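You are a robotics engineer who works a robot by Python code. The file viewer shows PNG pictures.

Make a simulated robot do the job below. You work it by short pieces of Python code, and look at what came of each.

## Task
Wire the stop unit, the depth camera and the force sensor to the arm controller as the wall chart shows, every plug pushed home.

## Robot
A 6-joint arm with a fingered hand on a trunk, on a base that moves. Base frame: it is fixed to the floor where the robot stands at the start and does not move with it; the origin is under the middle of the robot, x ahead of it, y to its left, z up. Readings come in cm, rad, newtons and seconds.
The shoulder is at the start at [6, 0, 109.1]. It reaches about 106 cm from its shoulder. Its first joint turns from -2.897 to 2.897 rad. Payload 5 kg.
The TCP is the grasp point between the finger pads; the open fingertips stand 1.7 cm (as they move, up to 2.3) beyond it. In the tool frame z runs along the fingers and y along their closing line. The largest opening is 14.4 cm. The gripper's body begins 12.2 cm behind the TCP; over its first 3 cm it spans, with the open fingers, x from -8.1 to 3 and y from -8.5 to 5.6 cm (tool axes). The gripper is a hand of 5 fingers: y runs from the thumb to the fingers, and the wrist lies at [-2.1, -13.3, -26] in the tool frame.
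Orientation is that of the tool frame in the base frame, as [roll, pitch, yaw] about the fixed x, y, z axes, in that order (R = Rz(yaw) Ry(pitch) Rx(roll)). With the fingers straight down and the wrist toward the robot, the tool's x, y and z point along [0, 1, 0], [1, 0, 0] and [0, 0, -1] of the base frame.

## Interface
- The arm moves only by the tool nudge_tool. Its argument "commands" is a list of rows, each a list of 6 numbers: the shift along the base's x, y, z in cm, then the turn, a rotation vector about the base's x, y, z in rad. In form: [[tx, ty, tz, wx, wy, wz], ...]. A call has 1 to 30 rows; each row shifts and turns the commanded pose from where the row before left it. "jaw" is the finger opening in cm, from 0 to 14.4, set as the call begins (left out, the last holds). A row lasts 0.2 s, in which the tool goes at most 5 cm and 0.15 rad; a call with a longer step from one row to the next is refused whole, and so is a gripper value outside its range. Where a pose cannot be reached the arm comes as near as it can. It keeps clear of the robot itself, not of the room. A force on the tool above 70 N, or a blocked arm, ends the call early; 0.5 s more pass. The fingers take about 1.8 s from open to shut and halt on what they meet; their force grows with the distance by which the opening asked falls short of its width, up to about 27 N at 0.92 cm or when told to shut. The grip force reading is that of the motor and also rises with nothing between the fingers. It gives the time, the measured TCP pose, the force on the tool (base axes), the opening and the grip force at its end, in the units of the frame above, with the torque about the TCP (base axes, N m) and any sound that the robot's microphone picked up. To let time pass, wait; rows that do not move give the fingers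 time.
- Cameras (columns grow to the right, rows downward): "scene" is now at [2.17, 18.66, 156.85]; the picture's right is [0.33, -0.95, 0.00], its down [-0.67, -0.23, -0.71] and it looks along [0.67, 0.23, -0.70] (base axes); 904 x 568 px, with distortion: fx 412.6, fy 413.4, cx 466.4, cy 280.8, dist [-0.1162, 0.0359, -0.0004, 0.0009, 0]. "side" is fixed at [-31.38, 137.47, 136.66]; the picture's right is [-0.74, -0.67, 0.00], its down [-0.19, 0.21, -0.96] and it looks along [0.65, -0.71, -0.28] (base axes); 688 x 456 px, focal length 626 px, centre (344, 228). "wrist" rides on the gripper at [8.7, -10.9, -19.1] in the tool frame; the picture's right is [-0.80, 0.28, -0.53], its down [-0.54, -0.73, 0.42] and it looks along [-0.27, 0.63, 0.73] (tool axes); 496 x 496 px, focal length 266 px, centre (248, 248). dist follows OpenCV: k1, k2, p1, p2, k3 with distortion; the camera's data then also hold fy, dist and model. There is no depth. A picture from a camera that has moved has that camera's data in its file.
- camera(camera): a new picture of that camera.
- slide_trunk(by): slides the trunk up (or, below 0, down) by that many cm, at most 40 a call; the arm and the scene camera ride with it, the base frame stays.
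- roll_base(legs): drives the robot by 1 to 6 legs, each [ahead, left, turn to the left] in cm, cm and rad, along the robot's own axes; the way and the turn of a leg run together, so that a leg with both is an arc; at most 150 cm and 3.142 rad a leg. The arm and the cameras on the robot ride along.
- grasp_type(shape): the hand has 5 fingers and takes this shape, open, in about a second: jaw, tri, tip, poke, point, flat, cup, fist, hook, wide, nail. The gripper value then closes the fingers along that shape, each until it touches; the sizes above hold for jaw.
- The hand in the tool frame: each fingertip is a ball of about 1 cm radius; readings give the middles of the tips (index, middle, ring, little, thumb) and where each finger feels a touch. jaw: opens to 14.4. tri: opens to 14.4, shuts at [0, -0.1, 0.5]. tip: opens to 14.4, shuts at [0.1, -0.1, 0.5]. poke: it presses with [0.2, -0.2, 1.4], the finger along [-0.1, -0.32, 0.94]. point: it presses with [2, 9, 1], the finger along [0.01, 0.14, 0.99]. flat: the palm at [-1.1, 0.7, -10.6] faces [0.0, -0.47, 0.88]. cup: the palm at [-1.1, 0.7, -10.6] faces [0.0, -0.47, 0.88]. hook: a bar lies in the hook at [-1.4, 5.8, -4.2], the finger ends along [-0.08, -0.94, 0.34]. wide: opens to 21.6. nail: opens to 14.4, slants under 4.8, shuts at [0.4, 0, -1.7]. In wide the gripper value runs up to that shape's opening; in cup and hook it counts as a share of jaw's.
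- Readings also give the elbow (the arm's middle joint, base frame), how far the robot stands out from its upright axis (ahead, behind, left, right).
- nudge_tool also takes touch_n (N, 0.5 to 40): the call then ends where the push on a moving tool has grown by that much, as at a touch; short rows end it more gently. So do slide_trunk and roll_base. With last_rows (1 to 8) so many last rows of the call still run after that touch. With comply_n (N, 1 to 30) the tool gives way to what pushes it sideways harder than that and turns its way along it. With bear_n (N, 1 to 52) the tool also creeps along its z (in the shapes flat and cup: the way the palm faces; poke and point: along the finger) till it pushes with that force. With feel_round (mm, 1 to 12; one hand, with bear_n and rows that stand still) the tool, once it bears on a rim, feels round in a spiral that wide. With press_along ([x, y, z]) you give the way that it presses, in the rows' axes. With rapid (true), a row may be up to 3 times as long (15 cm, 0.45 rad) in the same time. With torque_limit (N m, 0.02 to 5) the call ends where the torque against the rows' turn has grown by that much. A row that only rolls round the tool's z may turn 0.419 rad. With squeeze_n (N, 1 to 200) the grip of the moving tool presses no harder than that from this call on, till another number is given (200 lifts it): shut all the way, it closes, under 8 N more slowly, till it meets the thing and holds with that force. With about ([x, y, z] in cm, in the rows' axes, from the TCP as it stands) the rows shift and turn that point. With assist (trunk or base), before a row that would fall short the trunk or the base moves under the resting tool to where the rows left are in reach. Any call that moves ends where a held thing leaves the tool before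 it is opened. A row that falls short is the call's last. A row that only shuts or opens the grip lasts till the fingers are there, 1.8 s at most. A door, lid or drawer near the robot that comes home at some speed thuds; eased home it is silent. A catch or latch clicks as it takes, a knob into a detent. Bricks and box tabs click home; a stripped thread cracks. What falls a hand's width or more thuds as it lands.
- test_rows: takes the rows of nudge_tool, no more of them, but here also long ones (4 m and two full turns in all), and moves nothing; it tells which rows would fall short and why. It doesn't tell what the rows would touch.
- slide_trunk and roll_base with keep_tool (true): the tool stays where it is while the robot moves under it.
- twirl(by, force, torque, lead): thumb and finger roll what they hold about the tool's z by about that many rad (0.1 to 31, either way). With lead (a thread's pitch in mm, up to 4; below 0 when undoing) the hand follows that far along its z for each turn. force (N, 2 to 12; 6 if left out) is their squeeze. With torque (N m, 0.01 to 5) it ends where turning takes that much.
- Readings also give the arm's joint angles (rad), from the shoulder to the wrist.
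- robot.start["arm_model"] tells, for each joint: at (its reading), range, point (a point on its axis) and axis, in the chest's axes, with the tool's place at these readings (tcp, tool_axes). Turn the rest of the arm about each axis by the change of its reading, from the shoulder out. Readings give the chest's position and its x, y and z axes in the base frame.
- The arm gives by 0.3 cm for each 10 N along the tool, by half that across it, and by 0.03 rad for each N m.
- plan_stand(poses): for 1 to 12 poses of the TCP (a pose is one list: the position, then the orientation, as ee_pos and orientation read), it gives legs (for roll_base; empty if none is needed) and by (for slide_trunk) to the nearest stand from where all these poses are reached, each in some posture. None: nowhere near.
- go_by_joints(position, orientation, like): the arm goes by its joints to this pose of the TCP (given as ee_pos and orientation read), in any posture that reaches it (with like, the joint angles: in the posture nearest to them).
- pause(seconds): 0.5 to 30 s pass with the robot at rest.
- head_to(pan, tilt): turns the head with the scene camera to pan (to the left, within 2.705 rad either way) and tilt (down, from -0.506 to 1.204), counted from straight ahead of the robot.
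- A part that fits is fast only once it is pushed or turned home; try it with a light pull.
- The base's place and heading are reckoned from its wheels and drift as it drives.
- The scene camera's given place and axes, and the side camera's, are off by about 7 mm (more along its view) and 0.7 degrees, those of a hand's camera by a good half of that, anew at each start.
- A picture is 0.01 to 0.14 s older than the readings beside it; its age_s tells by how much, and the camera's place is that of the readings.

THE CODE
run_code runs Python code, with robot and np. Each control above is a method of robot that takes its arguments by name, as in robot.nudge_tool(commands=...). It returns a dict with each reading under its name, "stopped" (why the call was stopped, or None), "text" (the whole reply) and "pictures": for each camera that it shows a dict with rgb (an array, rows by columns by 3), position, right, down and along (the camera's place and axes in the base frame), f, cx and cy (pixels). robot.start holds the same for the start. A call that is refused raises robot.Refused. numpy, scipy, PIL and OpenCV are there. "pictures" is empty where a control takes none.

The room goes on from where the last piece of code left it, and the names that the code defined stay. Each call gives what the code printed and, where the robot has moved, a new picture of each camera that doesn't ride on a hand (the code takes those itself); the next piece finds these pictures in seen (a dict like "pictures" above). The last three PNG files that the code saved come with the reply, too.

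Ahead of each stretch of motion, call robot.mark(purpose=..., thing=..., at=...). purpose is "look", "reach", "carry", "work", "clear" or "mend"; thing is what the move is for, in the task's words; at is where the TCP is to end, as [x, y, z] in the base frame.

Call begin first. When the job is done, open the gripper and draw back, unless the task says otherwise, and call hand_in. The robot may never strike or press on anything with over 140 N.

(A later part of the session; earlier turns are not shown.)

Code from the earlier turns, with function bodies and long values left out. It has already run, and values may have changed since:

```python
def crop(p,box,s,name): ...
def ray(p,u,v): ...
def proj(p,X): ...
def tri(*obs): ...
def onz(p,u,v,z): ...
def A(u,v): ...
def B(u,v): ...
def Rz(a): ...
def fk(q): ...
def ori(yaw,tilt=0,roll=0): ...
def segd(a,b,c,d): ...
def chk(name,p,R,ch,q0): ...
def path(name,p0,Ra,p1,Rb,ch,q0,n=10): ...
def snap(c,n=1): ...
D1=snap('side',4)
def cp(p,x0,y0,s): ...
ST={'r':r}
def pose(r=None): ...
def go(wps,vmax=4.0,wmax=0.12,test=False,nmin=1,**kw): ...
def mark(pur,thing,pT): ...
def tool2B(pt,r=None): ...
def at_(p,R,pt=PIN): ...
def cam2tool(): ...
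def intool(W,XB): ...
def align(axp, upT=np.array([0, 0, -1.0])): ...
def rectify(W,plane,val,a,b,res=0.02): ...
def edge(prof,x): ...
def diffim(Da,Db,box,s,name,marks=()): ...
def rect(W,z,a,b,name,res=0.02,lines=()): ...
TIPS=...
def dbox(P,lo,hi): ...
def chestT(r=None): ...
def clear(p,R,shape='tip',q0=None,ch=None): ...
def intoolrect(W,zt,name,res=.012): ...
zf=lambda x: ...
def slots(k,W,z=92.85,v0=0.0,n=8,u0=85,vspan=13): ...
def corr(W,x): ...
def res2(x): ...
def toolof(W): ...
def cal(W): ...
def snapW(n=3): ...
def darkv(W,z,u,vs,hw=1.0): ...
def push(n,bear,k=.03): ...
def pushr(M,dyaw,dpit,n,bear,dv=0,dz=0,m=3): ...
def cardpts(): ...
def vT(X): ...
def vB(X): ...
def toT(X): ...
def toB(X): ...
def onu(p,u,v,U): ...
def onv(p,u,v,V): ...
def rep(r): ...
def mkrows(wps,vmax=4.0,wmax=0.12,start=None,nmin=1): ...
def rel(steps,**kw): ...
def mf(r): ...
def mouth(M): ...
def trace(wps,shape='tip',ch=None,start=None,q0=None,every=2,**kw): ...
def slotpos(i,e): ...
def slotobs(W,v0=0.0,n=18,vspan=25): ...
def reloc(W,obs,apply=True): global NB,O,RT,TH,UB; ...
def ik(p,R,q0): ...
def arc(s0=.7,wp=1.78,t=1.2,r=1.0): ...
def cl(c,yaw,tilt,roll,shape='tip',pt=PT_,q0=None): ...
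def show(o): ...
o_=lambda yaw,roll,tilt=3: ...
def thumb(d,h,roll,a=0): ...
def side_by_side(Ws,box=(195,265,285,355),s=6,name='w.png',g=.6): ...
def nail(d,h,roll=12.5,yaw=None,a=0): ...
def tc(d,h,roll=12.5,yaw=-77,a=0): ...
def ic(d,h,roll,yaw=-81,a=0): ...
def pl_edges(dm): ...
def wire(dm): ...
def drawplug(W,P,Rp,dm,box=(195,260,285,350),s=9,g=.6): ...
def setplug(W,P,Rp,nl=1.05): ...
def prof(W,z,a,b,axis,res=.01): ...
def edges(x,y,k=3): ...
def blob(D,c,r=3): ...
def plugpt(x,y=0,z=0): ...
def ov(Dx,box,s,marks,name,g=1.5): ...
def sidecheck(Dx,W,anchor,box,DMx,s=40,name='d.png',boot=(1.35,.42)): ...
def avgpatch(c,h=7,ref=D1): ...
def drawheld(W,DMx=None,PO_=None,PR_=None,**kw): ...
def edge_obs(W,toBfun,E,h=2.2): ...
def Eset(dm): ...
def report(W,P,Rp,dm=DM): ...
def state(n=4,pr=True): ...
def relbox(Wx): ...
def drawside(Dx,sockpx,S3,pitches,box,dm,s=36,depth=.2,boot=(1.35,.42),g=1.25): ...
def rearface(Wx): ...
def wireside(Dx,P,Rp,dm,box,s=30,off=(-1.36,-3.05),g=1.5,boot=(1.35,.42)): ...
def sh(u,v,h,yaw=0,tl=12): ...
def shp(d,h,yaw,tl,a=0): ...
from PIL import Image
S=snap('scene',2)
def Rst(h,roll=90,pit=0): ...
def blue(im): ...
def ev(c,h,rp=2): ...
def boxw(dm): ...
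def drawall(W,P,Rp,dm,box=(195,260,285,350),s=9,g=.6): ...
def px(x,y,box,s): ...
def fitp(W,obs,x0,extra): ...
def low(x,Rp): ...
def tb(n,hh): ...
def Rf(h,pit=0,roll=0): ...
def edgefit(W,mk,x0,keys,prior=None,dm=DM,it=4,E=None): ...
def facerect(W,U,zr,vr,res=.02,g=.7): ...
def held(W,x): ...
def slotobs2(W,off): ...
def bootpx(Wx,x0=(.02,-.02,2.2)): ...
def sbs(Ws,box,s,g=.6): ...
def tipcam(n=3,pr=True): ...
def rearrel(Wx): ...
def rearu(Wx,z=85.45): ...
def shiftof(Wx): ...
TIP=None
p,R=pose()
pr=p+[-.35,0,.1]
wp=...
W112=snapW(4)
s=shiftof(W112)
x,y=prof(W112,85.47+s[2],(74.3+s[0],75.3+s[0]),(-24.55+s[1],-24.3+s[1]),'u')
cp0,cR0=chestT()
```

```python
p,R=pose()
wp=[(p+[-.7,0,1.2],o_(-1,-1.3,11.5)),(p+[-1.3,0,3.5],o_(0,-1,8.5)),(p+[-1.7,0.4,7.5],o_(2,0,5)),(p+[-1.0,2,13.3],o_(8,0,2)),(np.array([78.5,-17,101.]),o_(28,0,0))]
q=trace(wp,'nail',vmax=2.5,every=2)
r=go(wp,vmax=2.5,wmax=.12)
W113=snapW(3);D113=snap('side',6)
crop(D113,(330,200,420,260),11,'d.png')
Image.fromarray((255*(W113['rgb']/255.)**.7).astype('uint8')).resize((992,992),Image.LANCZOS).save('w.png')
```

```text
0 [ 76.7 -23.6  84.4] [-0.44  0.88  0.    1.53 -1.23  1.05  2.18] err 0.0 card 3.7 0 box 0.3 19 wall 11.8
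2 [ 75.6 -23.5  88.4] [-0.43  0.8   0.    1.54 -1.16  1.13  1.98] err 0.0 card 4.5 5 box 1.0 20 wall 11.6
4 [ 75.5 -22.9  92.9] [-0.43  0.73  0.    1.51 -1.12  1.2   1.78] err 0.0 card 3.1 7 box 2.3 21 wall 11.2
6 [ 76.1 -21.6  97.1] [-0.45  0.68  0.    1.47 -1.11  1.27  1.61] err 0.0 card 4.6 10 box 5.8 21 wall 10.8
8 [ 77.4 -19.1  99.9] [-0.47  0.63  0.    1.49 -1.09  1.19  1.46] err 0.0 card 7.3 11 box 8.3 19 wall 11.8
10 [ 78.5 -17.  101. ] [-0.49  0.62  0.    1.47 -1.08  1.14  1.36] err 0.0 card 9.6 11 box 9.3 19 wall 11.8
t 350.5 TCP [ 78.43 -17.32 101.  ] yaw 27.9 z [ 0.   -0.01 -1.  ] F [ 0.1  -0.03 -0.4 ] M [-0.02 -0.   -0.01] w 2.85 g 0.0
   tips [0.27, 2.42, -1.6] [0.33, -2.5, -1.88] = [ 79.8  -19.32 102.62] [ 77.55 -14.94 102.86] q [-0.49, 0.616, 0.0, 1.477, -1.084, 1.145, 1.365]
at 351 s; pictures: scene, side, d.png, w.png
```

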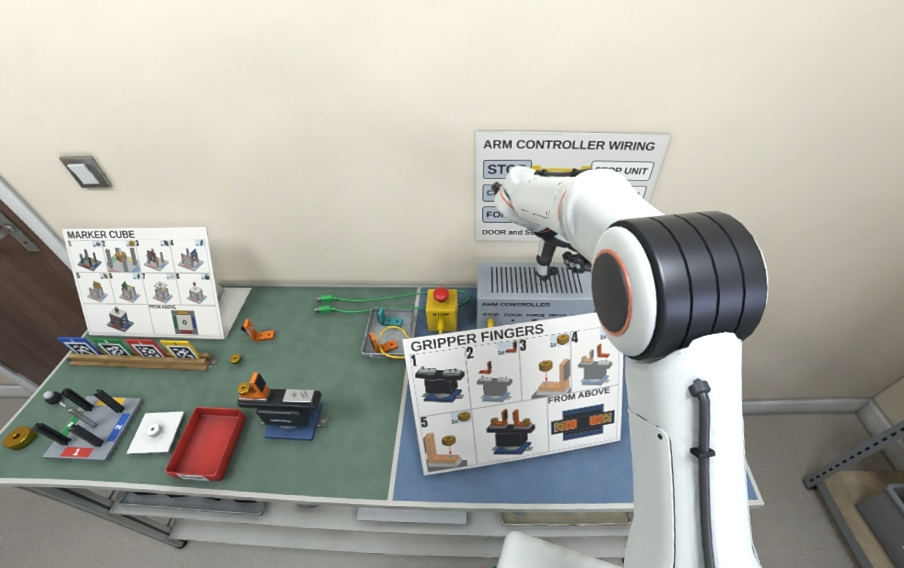

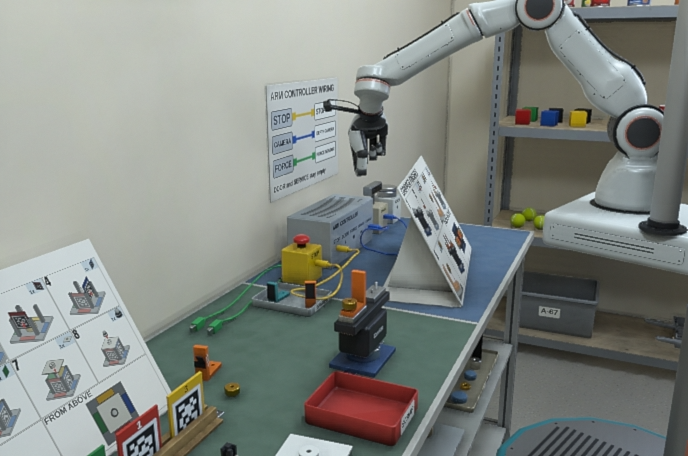

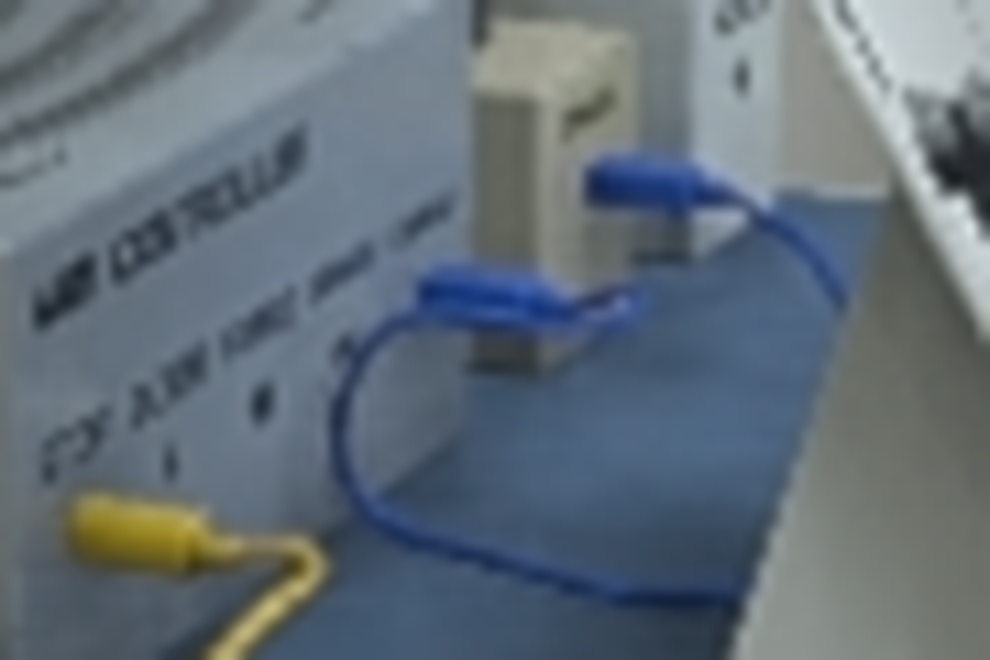

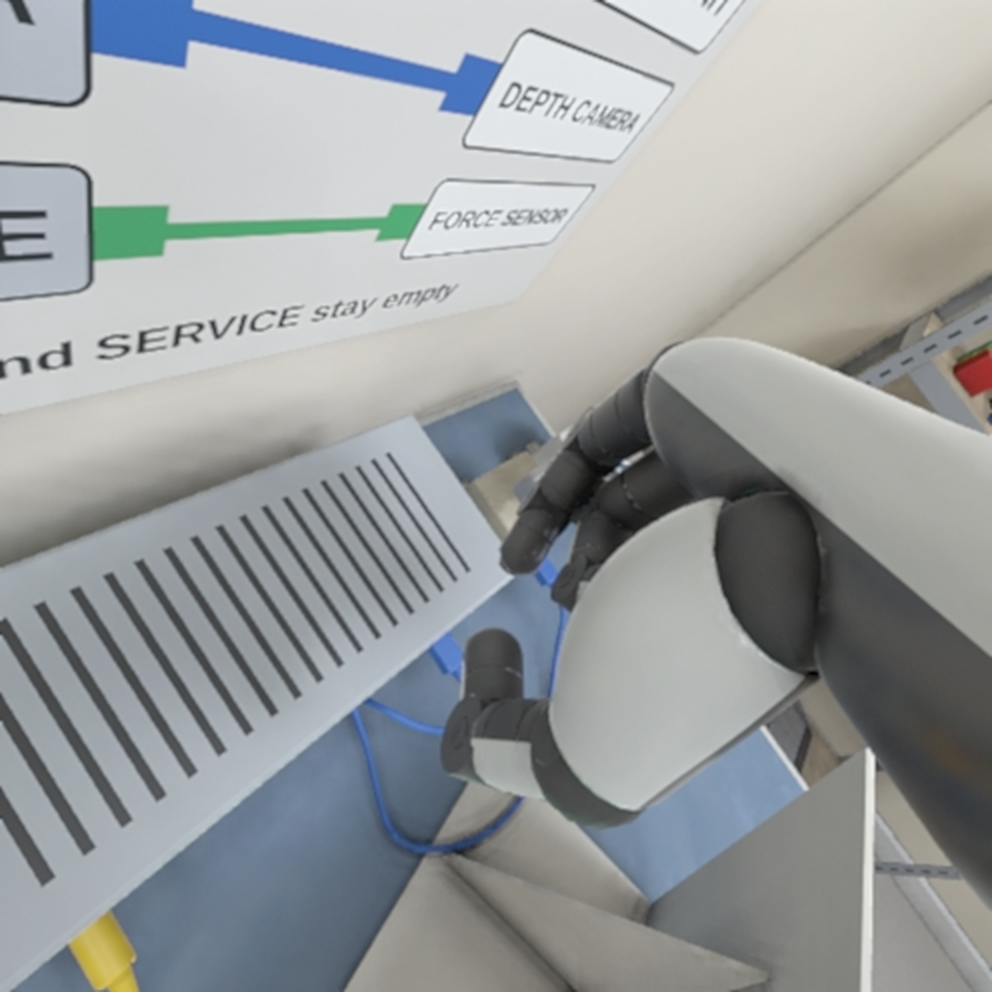

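```python
def legto(u,v):
    x,y,hd=ST['r']['robot x, y, heading'];d=toB([u,v,0])[:2]-[x,y];return [float(a) for a in Rz(-hd)[:2,:2]@d]+[0.0]
print(legto(4.0,14))
mark('reach','green plug for the controller FORCE socket',np.array([84.6,43.3,79.4]))
r=rep(robot.roll_base(legs=[legto(4.0,14)]))
print(r['robot x, y, heading'])
W114=snapW(4);S114=snap('scene',6);D114=snap('side',8)
Image.fromarray((255*(W114['rgb']/255.)**.7).astype('uint8')).resize((992,992),Image.LANCZOS).save('w.png')
rect(S114,80.7,(78,96),(20,52),'r.png',res=.03)
crop(D114,(180,300,260,345),14,'d.png')
```

```text
[-9.190965964174326, 27.105691787012212, 0.0]
t 352.8 TCP [ 78.34  11.18 101.08] yaw 27.6 z [ 0.01 -0.   -1.  ] F [-0.03 -0.1   0.8 ] M [ 0.02  0.   -0.01] w 2.85 g 0.1
   tips [0.27, 2.42, -1.6] [0.33, -2.5, -1.88] = [ 79.69   9.16 102.69] [ 77.47  13.55 102.95] q [-0.489, 0.614, 0.0, 1.48, -1.077, 1.14, 1.367]
[-0.18, 14.78, -0.018]
at 353 s; pictures: scene, side, w.png, r.png, d.png
```

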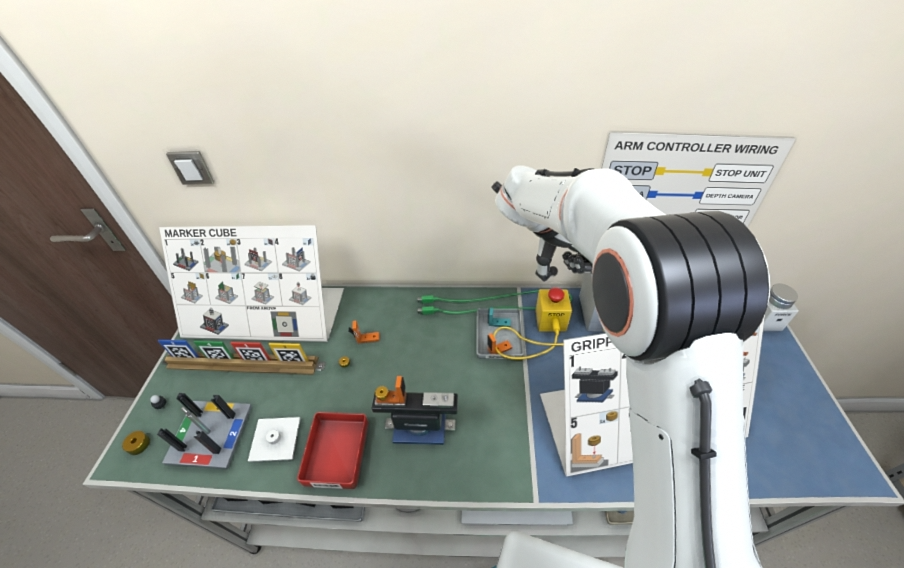

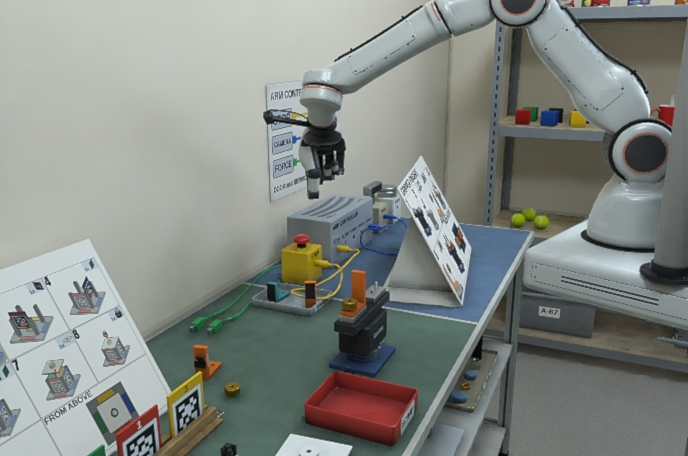

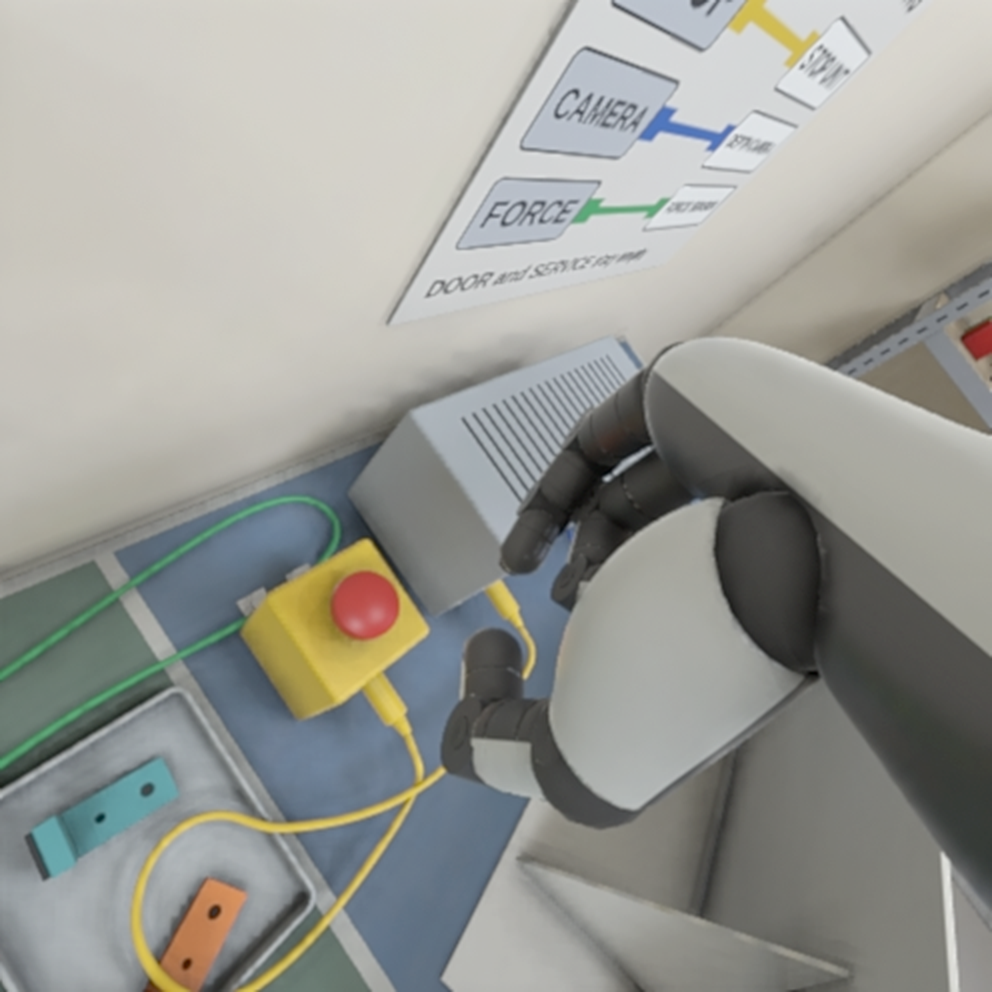

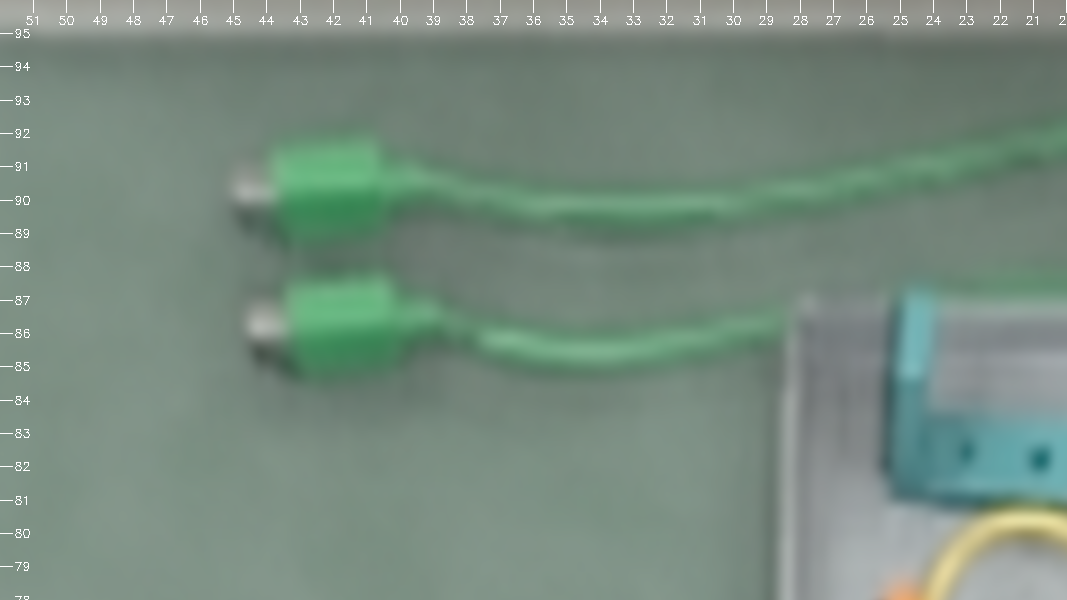

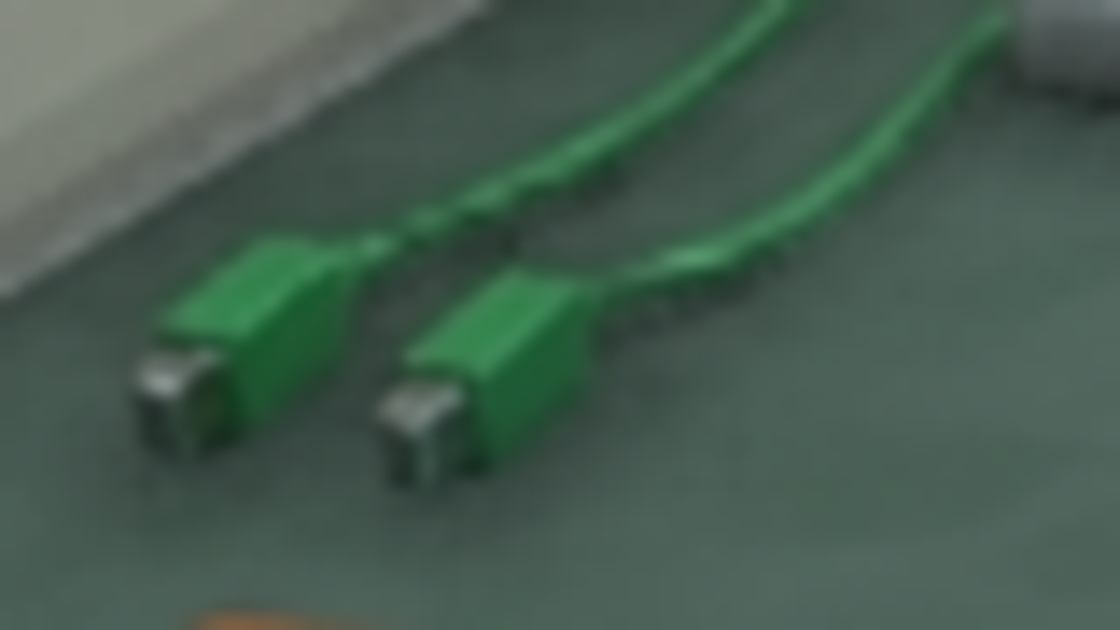

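```python
import warnings
with warnings.catch_warnings():
    warnings.simplefilter('ignore');ob=slotobs(W114,v0=0.0)
print([o[:2] for o in ob]);x=reloc(W114,ob,apply=False)
def toolpl(W,px_,py_,xt):
    t,Rb=toolof(W);o=Rb.T@(W['position']-t);d=Rb.T@(onz(W,px_,py_,50.)-W['position']);return (o+d*(xt-o[0])/d[0]).round(2)
crop({'rgb':(255*(W114['rgb']/255.)**.45).astype('uint8')},(230,155,380,305),6,'w.png')
crop(D114,(290,110,360,210),9,'d.png')
print(TIPS)
```

```text
[(0, 0), (0, 1), (1, 0), (1, 1), (2, 0), (2, 1), (3, 0), (3, 1), (4, 0), (4, 1), (5, 0), (5, 1), (6, 0), (6, 1), (7, 0), (7, 1), (8, 0), (8, 1), (9, 0), (9, 1), (10, 0), (10, 1), (11, 0), (11, 1), (12, 0), (12, 1), (13, 0), (13, 1), (14, 0), (14, 1), (15, 0), (15, 1), (16, 0), (16, 1), (17, 0), (17, 1)]
shift [-0.08  0.08  0.38] rot deg -0.22 rms 1.6 36
{'tip': [((0.8, -2.5, -10), 2.7), ((0.3, -4.0, -6), 1.7), ((0.1, -3.3, -2.3), 1.4), ((0.7, 4.6, -5), 1.8), ((0.3, 3, -2), 1.4)], 'nail': [((0.8, -3, -10.5), 2.7), ((0.5, -5.6, -7.5), 1.7), ((0.3, -5.0, -2.5), 1.5), ((0.9, 5.6, -5.5), 1.9), ((0.5, 3.8, -2.8), 1.4)]}
at 353 s; pictures: w.png, d.png
```

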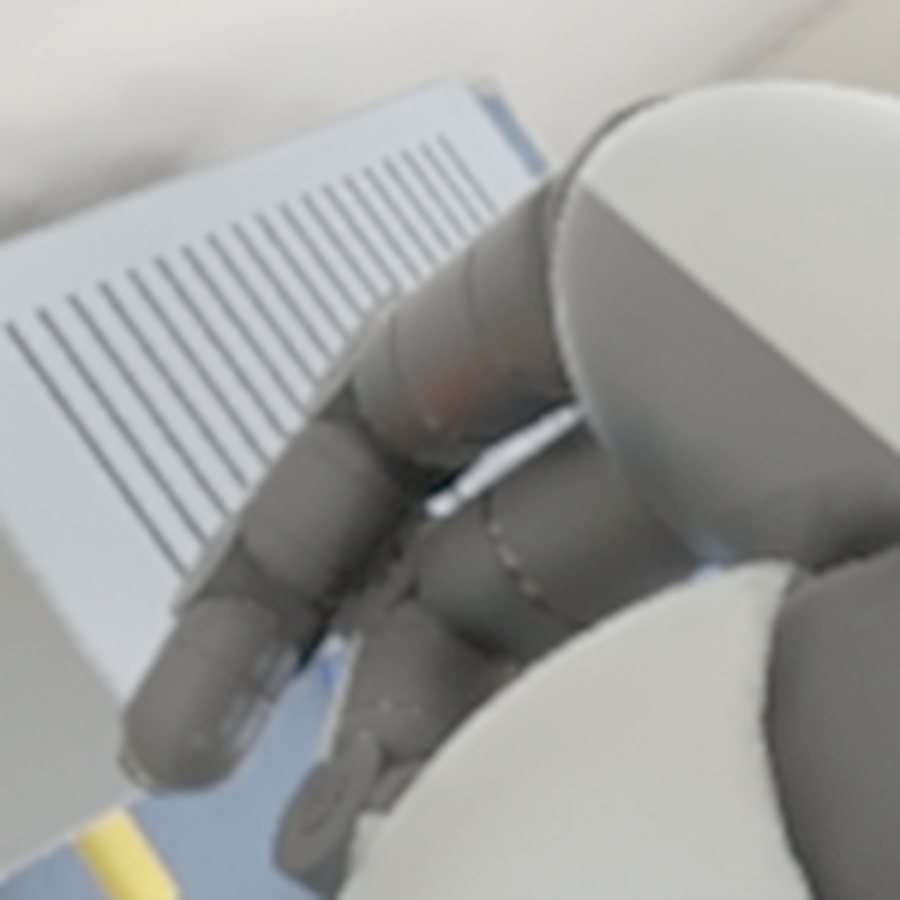

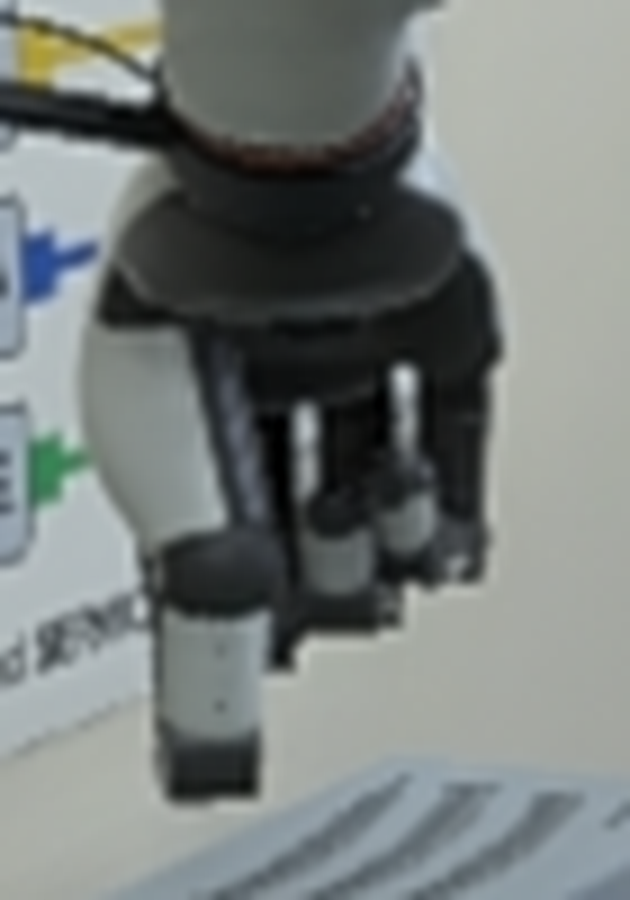

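```python
for nm,(a,b),xs in (('tip',(185,728),(.27,)),('DIP',(262,595),(.3,.6)),('PIP',(385,430),(.4,.9)),('MCP',(620,270),(.8,1.4))):
    print(nm,[toolpl(W114,230+a/6-.5,155+b/6-.5,x_) for x_ in xs])
ob2=[o for o in ob if o[1]==1 or o[0]<1]
x=reloc(W114,ob2,apply=False)
rect(W114,80.3,(64,97),(-4,34),'r.png',res=.035)
```

```text
tip [array([ 0.27,  2.48, -1.4 ])]
DIP [array([ 0.3 ,  4.4 , -2.59]), array([ 0.6 ,  3.85, -3.16])]
PIP [array([ 0.4 ,  6.17, -4.97]), array([ 0.9 ,  5.15, -5.8 ])]
MCP [array([ 0.8 ,  5.06, -9.81]), array([  1.4 ,   3.86, -10.49])]
shift [ 0.05 -0.3   0.11] rot deg 0.06 rms 0.91 19
at 353 s; pictures: r.png
```

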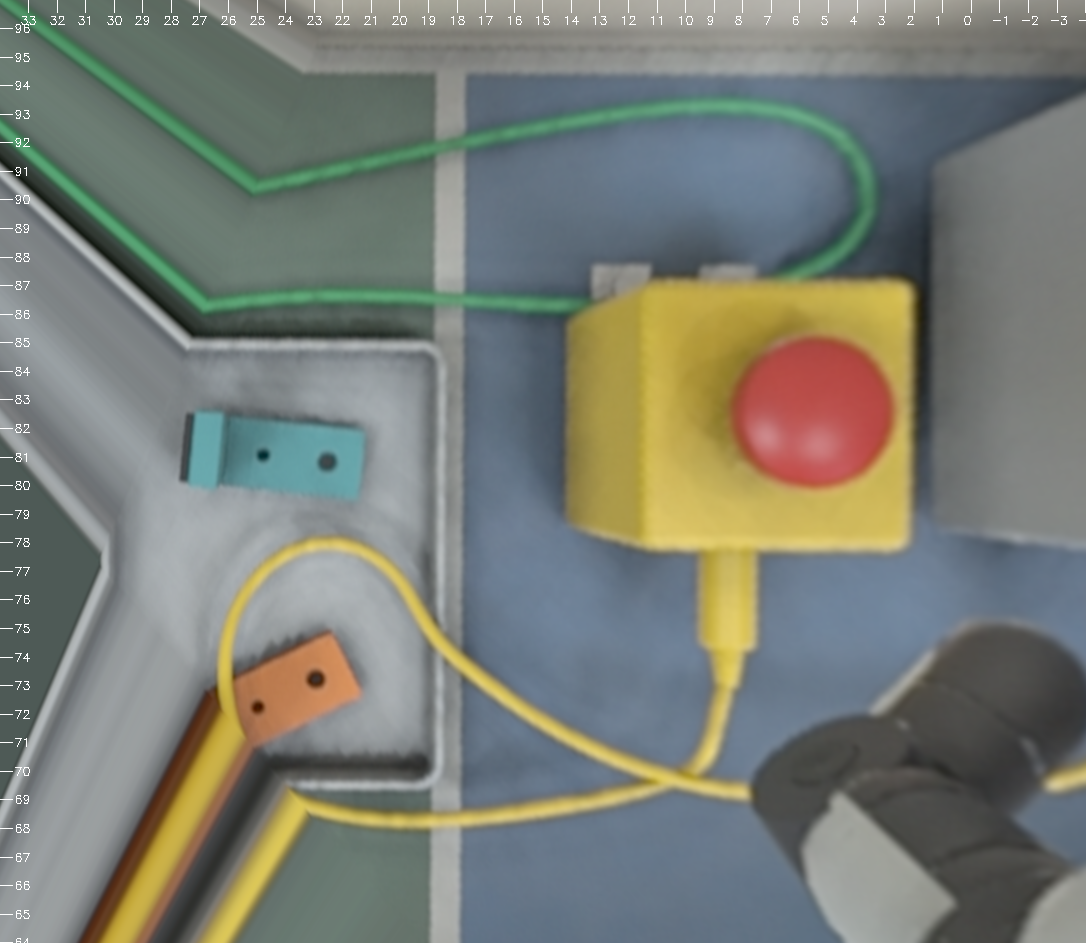

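```python
crop({'rgb':(255*(W114['rgb']/255.)**.6).astype('uint8')},(100,255,190,335),10,'w.png')
crop({'rgb':(255*(D114['rgb']/255.)**.6).astype('uint8')},(255,235,325,295),13,'d.png')
for k,v in list(globals().items()):
    if k[0]=='W' and k[1:].isdigit() and isinstance(v,dict):
        try:
            uv=proj(v,toB(np.array([[87,10.5,81.],[87,10.5,81.]])))[0];c=toT(v['position'])
            if 10<uv[0]<486 and 10<uv[1]<486 and (toB([87,10.5,81])-v['position'])@v['along']>0: print(k,c.round(0),uv.round(0))
        except Exception as e: pass
```

```text
W1 [ 17.  78. 137.] [319. 208.]
W2 [ 76.  64. 108.] [452. 464.]
W8 [ 74.  31. 112.] [135. 209.]
W9 [ 79.  20. 105.] [ 71. 265.]
W10 [ 80.  20. 105.] [ 82. 268.]
W11 [ 79.  21. 102.] [ 96. 240.]
W12 [ 79.  21. 100.] [ 93. 224.]
W13 [ 79.  21. 100.] [ 92. 224.]
W14 [ 78.  21. 102.] [ 84. 235.]
W15 [ 78.  21. 104.] [ 89. 244.]
W16 [ 80.  21. 104.] [106. 255.]
W17 [ 80.  21. 104.] [110. 256.]
W18 [ 80.  21. 104.] [112. 256.]
W19 [ 81.  21. 104.] [120. 261.]
W20 [ 83.  21. 104.] [134. 269.]
W21 [ 82.  21. 104.] [132. 265.]
W28 [ 73.  19. 114.] [ 92. 264.]
W37 [ 83.   8. 103.] [ 14. 444.]
W114 [ 81.  25. 120.] [140. 293.]
at 353 s; pictures: w.png, d.png
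```

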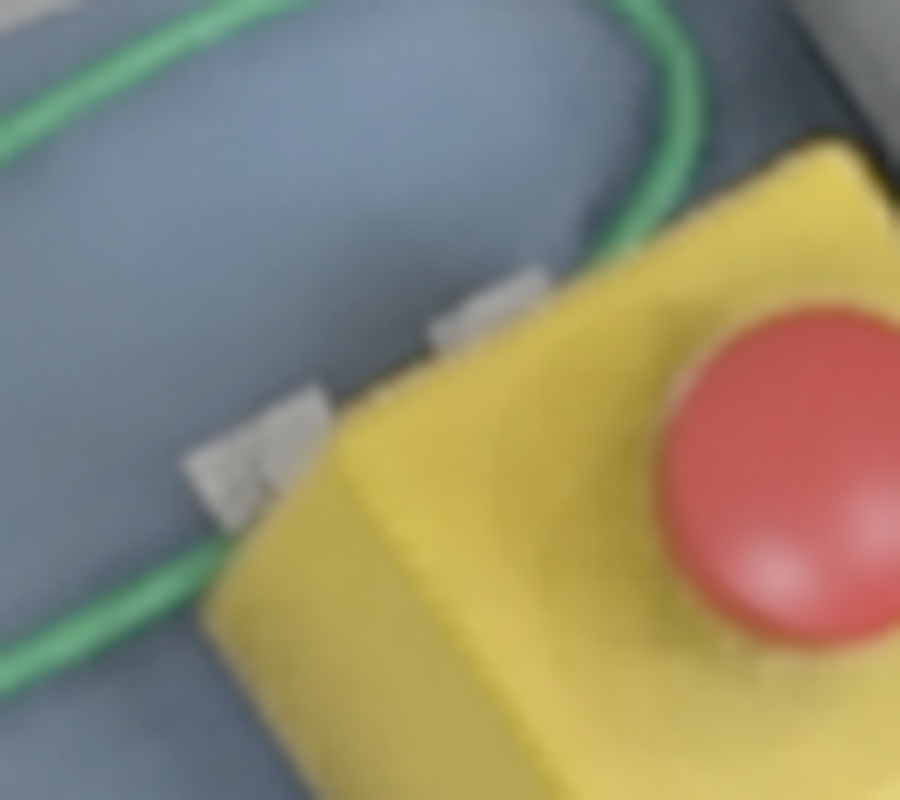

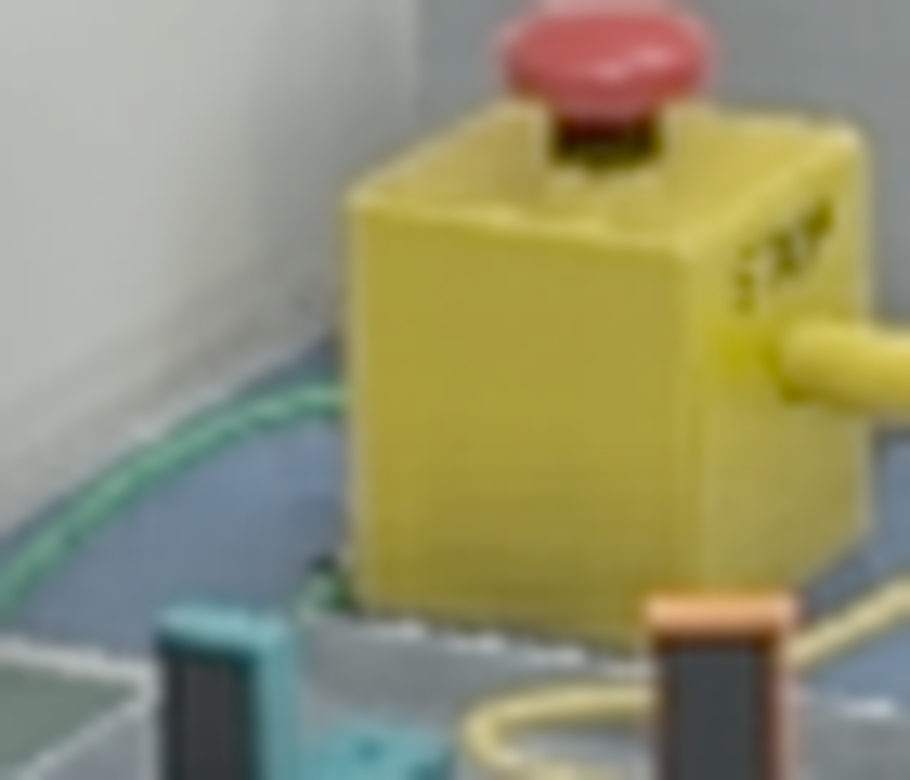

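```python
wp=[(np.array([81.5,27,97.]),o_(60,0,0)),at_([84.0,40,90],o_(86,0,1)),at_([84.3,42.3,86.5],o_(92,0,2))]
q=trace(wp,'nail',vmax=4,every=2)
r=go(wp,vmax=3.8,wmax=.13)
W115=snapW(5)
Image.fromarray((255*(W115['rgb']/255.)**.7).astype('uint8')).resize((992,992),Image.LANCZOS).save('w.png')
rect(W115,81.75,(80,96.5),(34,50),'r.png',res=.017)
```

```text
0 [ 78.6  12.3 101. ] [-0.51  0.61  0.    1.48 -1.08  1.12  1.36] err 0.0 card 15.0 5 box 10.9 21 wall 11.6
2 [ 79.7  18.1 100. ] [-0.57  0.63  0.    1.49 -1.05  1.    1.3 ] err 0.0 card 16.5 5 box 10.2 21 wall 9.6
4 [81.  24.3 98. ] [-0.63  0.67  0.    1.47 -1.02  0.87  1.23] err 0.0 card 18.4 5 box 11.9 21 wall 7.7
6 [82.2 30.6 95.3] [-0.68  0.74  0.    1.42 -0.96  0.73  1.13] err 0.0 card 20.9 1 box 13.4 11 wall 6.0
8 [83.6 36.9 91. ] [-0.72  0.86  0.    1.33 -0.88  0.58  1.01] err 0.0 card 20.5 26 box 16.4 11 wall 4.5
10 [84.3 41.4 86. ] [-0.74  0.99  0.    1.24 -0.75  0.43  0.85] err 0.0 card 18.9 28 box 19.1 11 wall 3.8
11 [84.4 42.1 84.8] [-0.74  1.01  0.    1.22 -0.72  0.4   0.81] err 0.0 card 18.4 28 box 19.6 11 wall 3.7
t 355.7 TCP [84.42 42.2  84.74] yaw 91.9 z [-0.01  0.03 -1.  ] F [ 0.38  0.2  -0.1 ] M [ 0.01  0.02 -0.03] w 2.85 g 0.1
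   tips [0.27, 2.42, -1.6] [0.33, -2.5, -1.88] = [86.84 42.5  86.34] [81.92 42.39 86.64] q [-0.735, 1.011, 0.0, 1.218, -0.705, 0.405, 0.794]
at 356 s; pictures: scene, side, w.png, r.png
```

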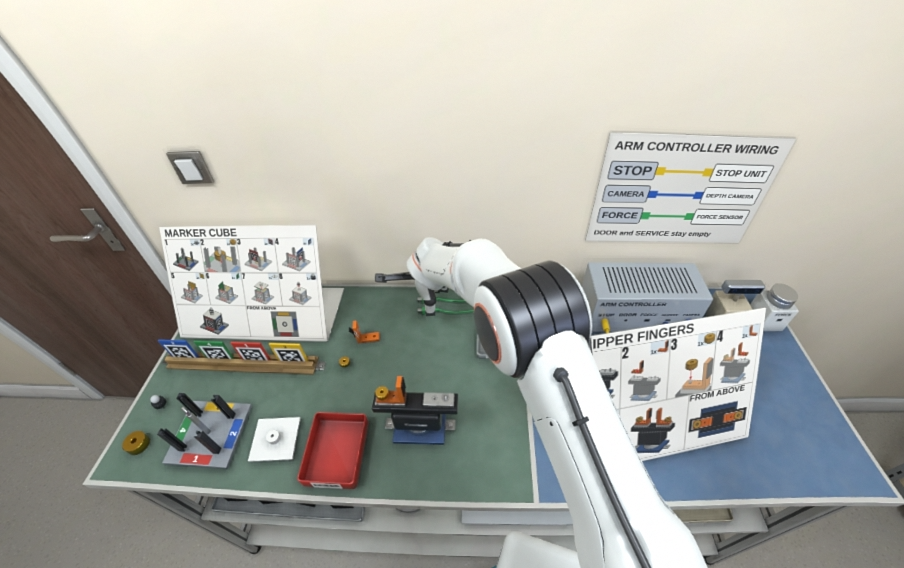

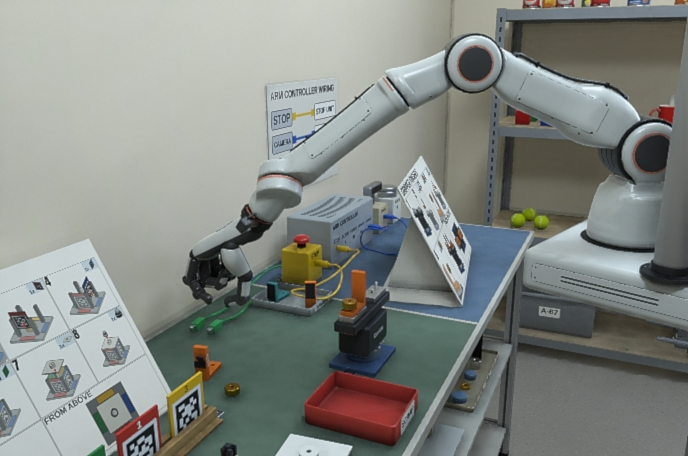

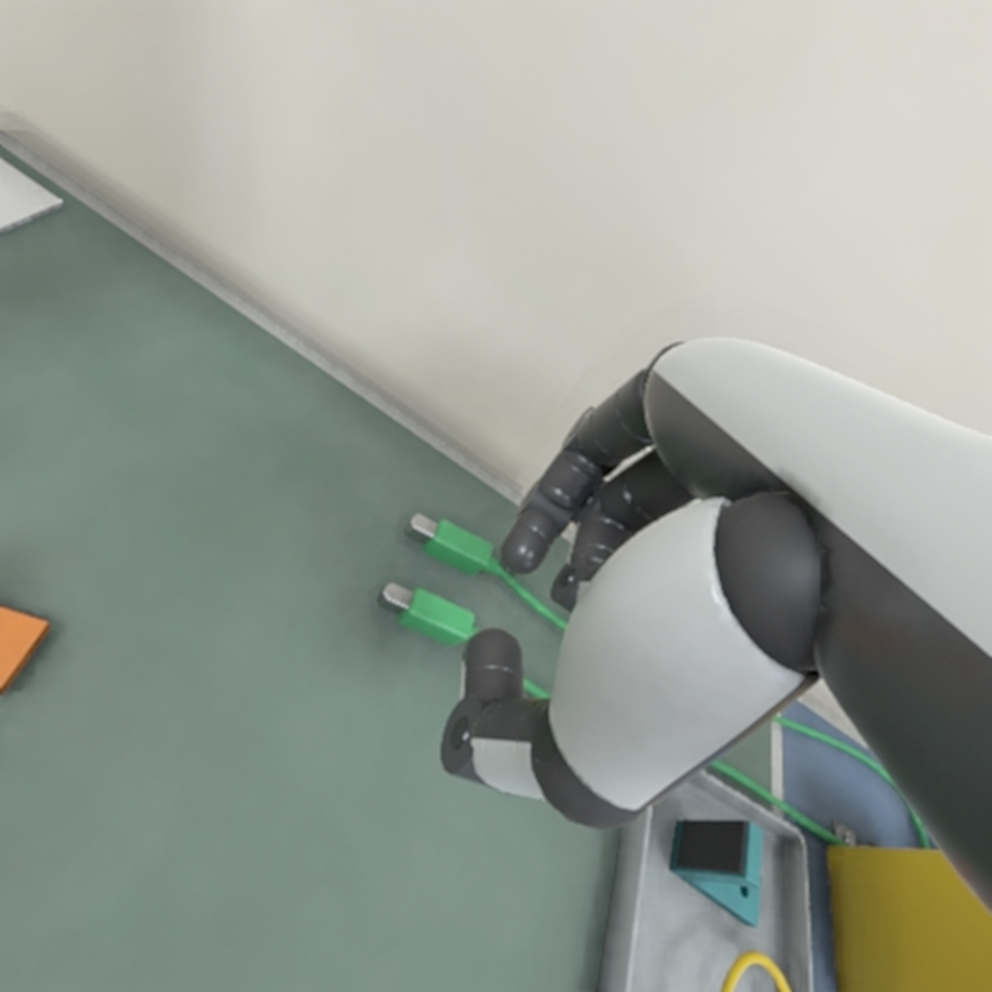

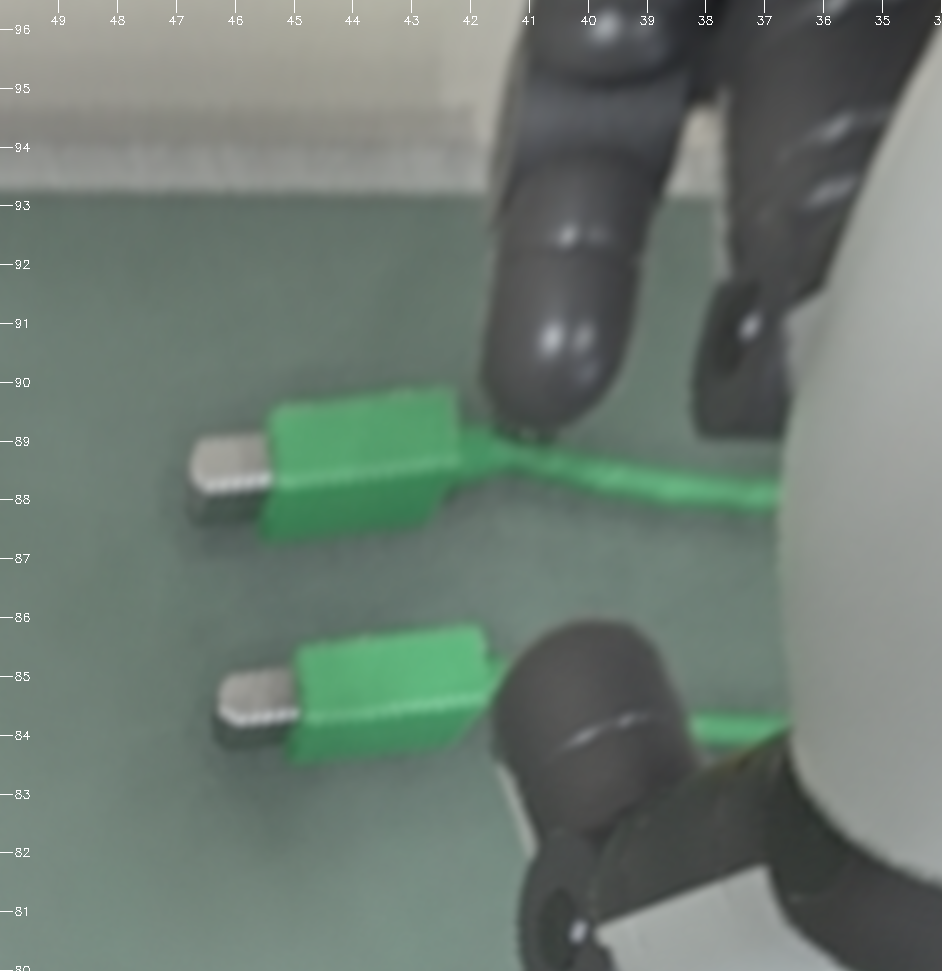

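```python
print('middle PIP',[toolpl(W114,230+470/6-.5,155+570/6-.5,x_) for x_ in (-1.5,-2.0)])
IB=np.array([.29,2.45,-1.55])
def ib(u,v,hh,roll=-1.3,yaw=96,tl=2.5): return at_([u,v,80.04+hh],o_(yaw,roll,tl),IB)
wp=[ib(87.0,43.3,3.3),ib(86.9,43.25,2.15),ib(86.45,43.2,1.68),ib(85.7,43.1,1.35),ib(83,42.8,1.33),ib(80.2,42.4,1.33,yaw=100)]
mark('work','slide the front green plug aside',wp[-1][0])
r=go(wp,vmax=.8,wmax=.05,touch_n=5)
W116=snapW(4)
rect(W116,81.75,(73,92),(34,50),'r.png',res=.02)
```

```text
middle PIP [array([-1.5 ,  4.84, -4.96]), array([-2.  ,  5.61, -4.28])]
t 358.7 TCP [84.19 42.59 80.44] yaw 96.3 z [ 0.03  0.05 -1.  ] F [-0.03  0.22  2.6 ] M [ 0.03 -0.11 -0.02] w 2.79 g 0.2
   tips [0.27, 2.42, -1.6] [0.33, -2.5, -1.88] = [86.52 43.04 82.13] [81.61 42.56 82.25] q [-0.73, 1.072, 0.0, 1.25, -0.85, 0.244, 0.976]
   > touch: [[0.19, 4.28, -1.29], -, -, -, -]
   > stopped in row 9: the force on the tool changed by as much as was asked; the commanded pose now lies on the row's line, as far along as the tool got
at 359 s; pictures: scene, side, r.png
```

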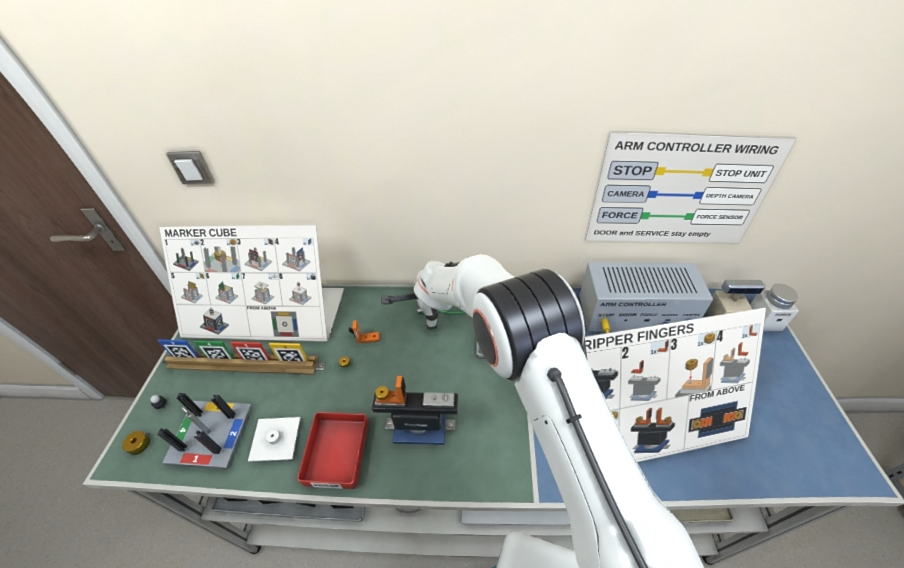

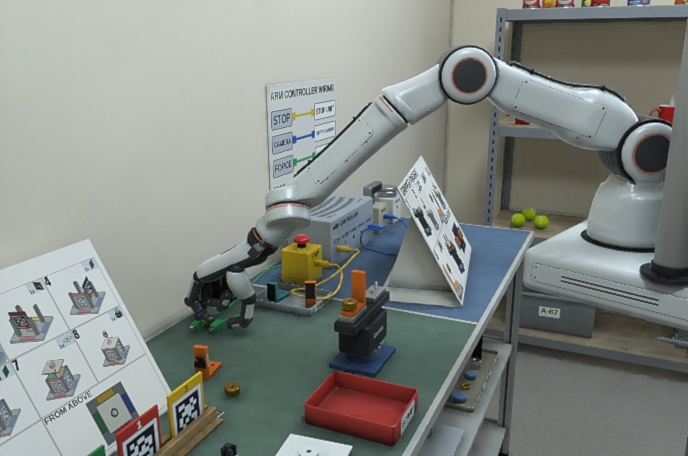

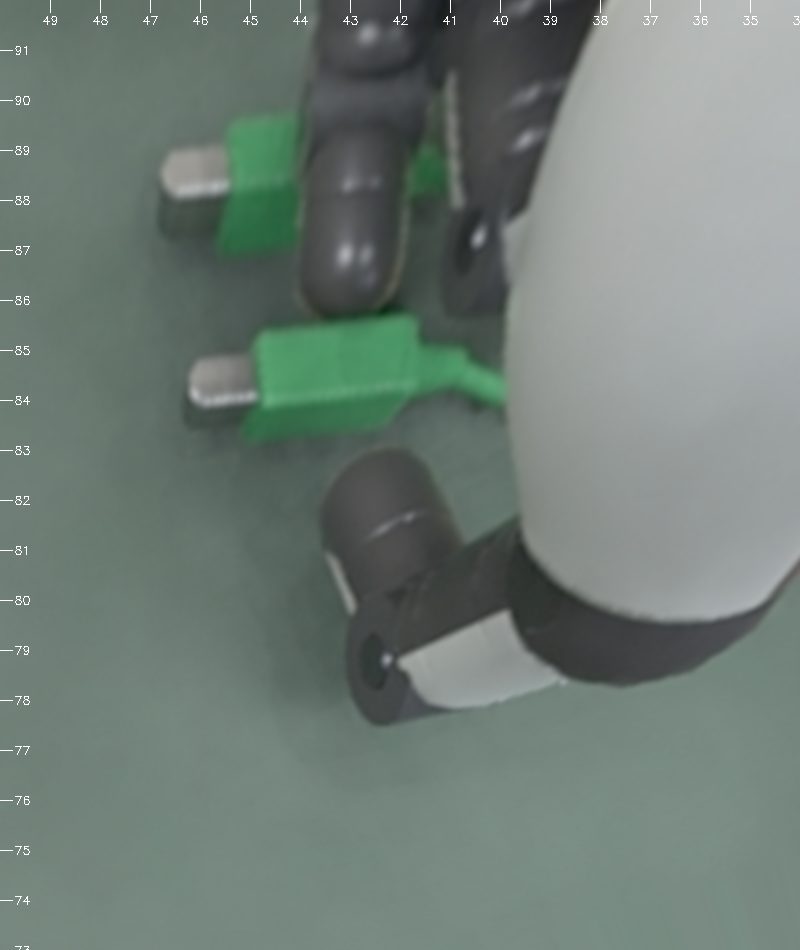

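```python
p=toT(tool2B(IB));print(p)
wp=[ib(p[0]-.5,43.05,p[2]-80.04+.02),ib(85.0,42.95,1.75),ib(83.6,42.8,1.4),ib(82,42.6,1.35,yaw=98),ib(80.2,42.4,1.35,yaw=100)]
r=go(wp,vmax=.6,wmax=.05,touch_n=6)
W116=snapW(4)
rect(W116,81.75,(73,92),(34,50),'r.png',res=.02)
```

```text
[86.55 43.07 82.09]
t 362.0 TCP [77.78 41.67 79.4 ] yaw 99.7 z [ 0.01  0.04 -1.  ] F [ 0.08  0.92 -0.1 ] M [ 0.05 -0.02 -0.06] w 2.78 g 0.1
   tips [0.27, 2.42, -1.6] [0.33, -2.5, -1.88] = [80.11 42.27 81.04] [75.25 41.5  81.26] q [-0.74, 0.956, 0.0, 1.51, -1.419, 0.138, 1.569]
at 362 s; pictures: scene, side, r.png
```

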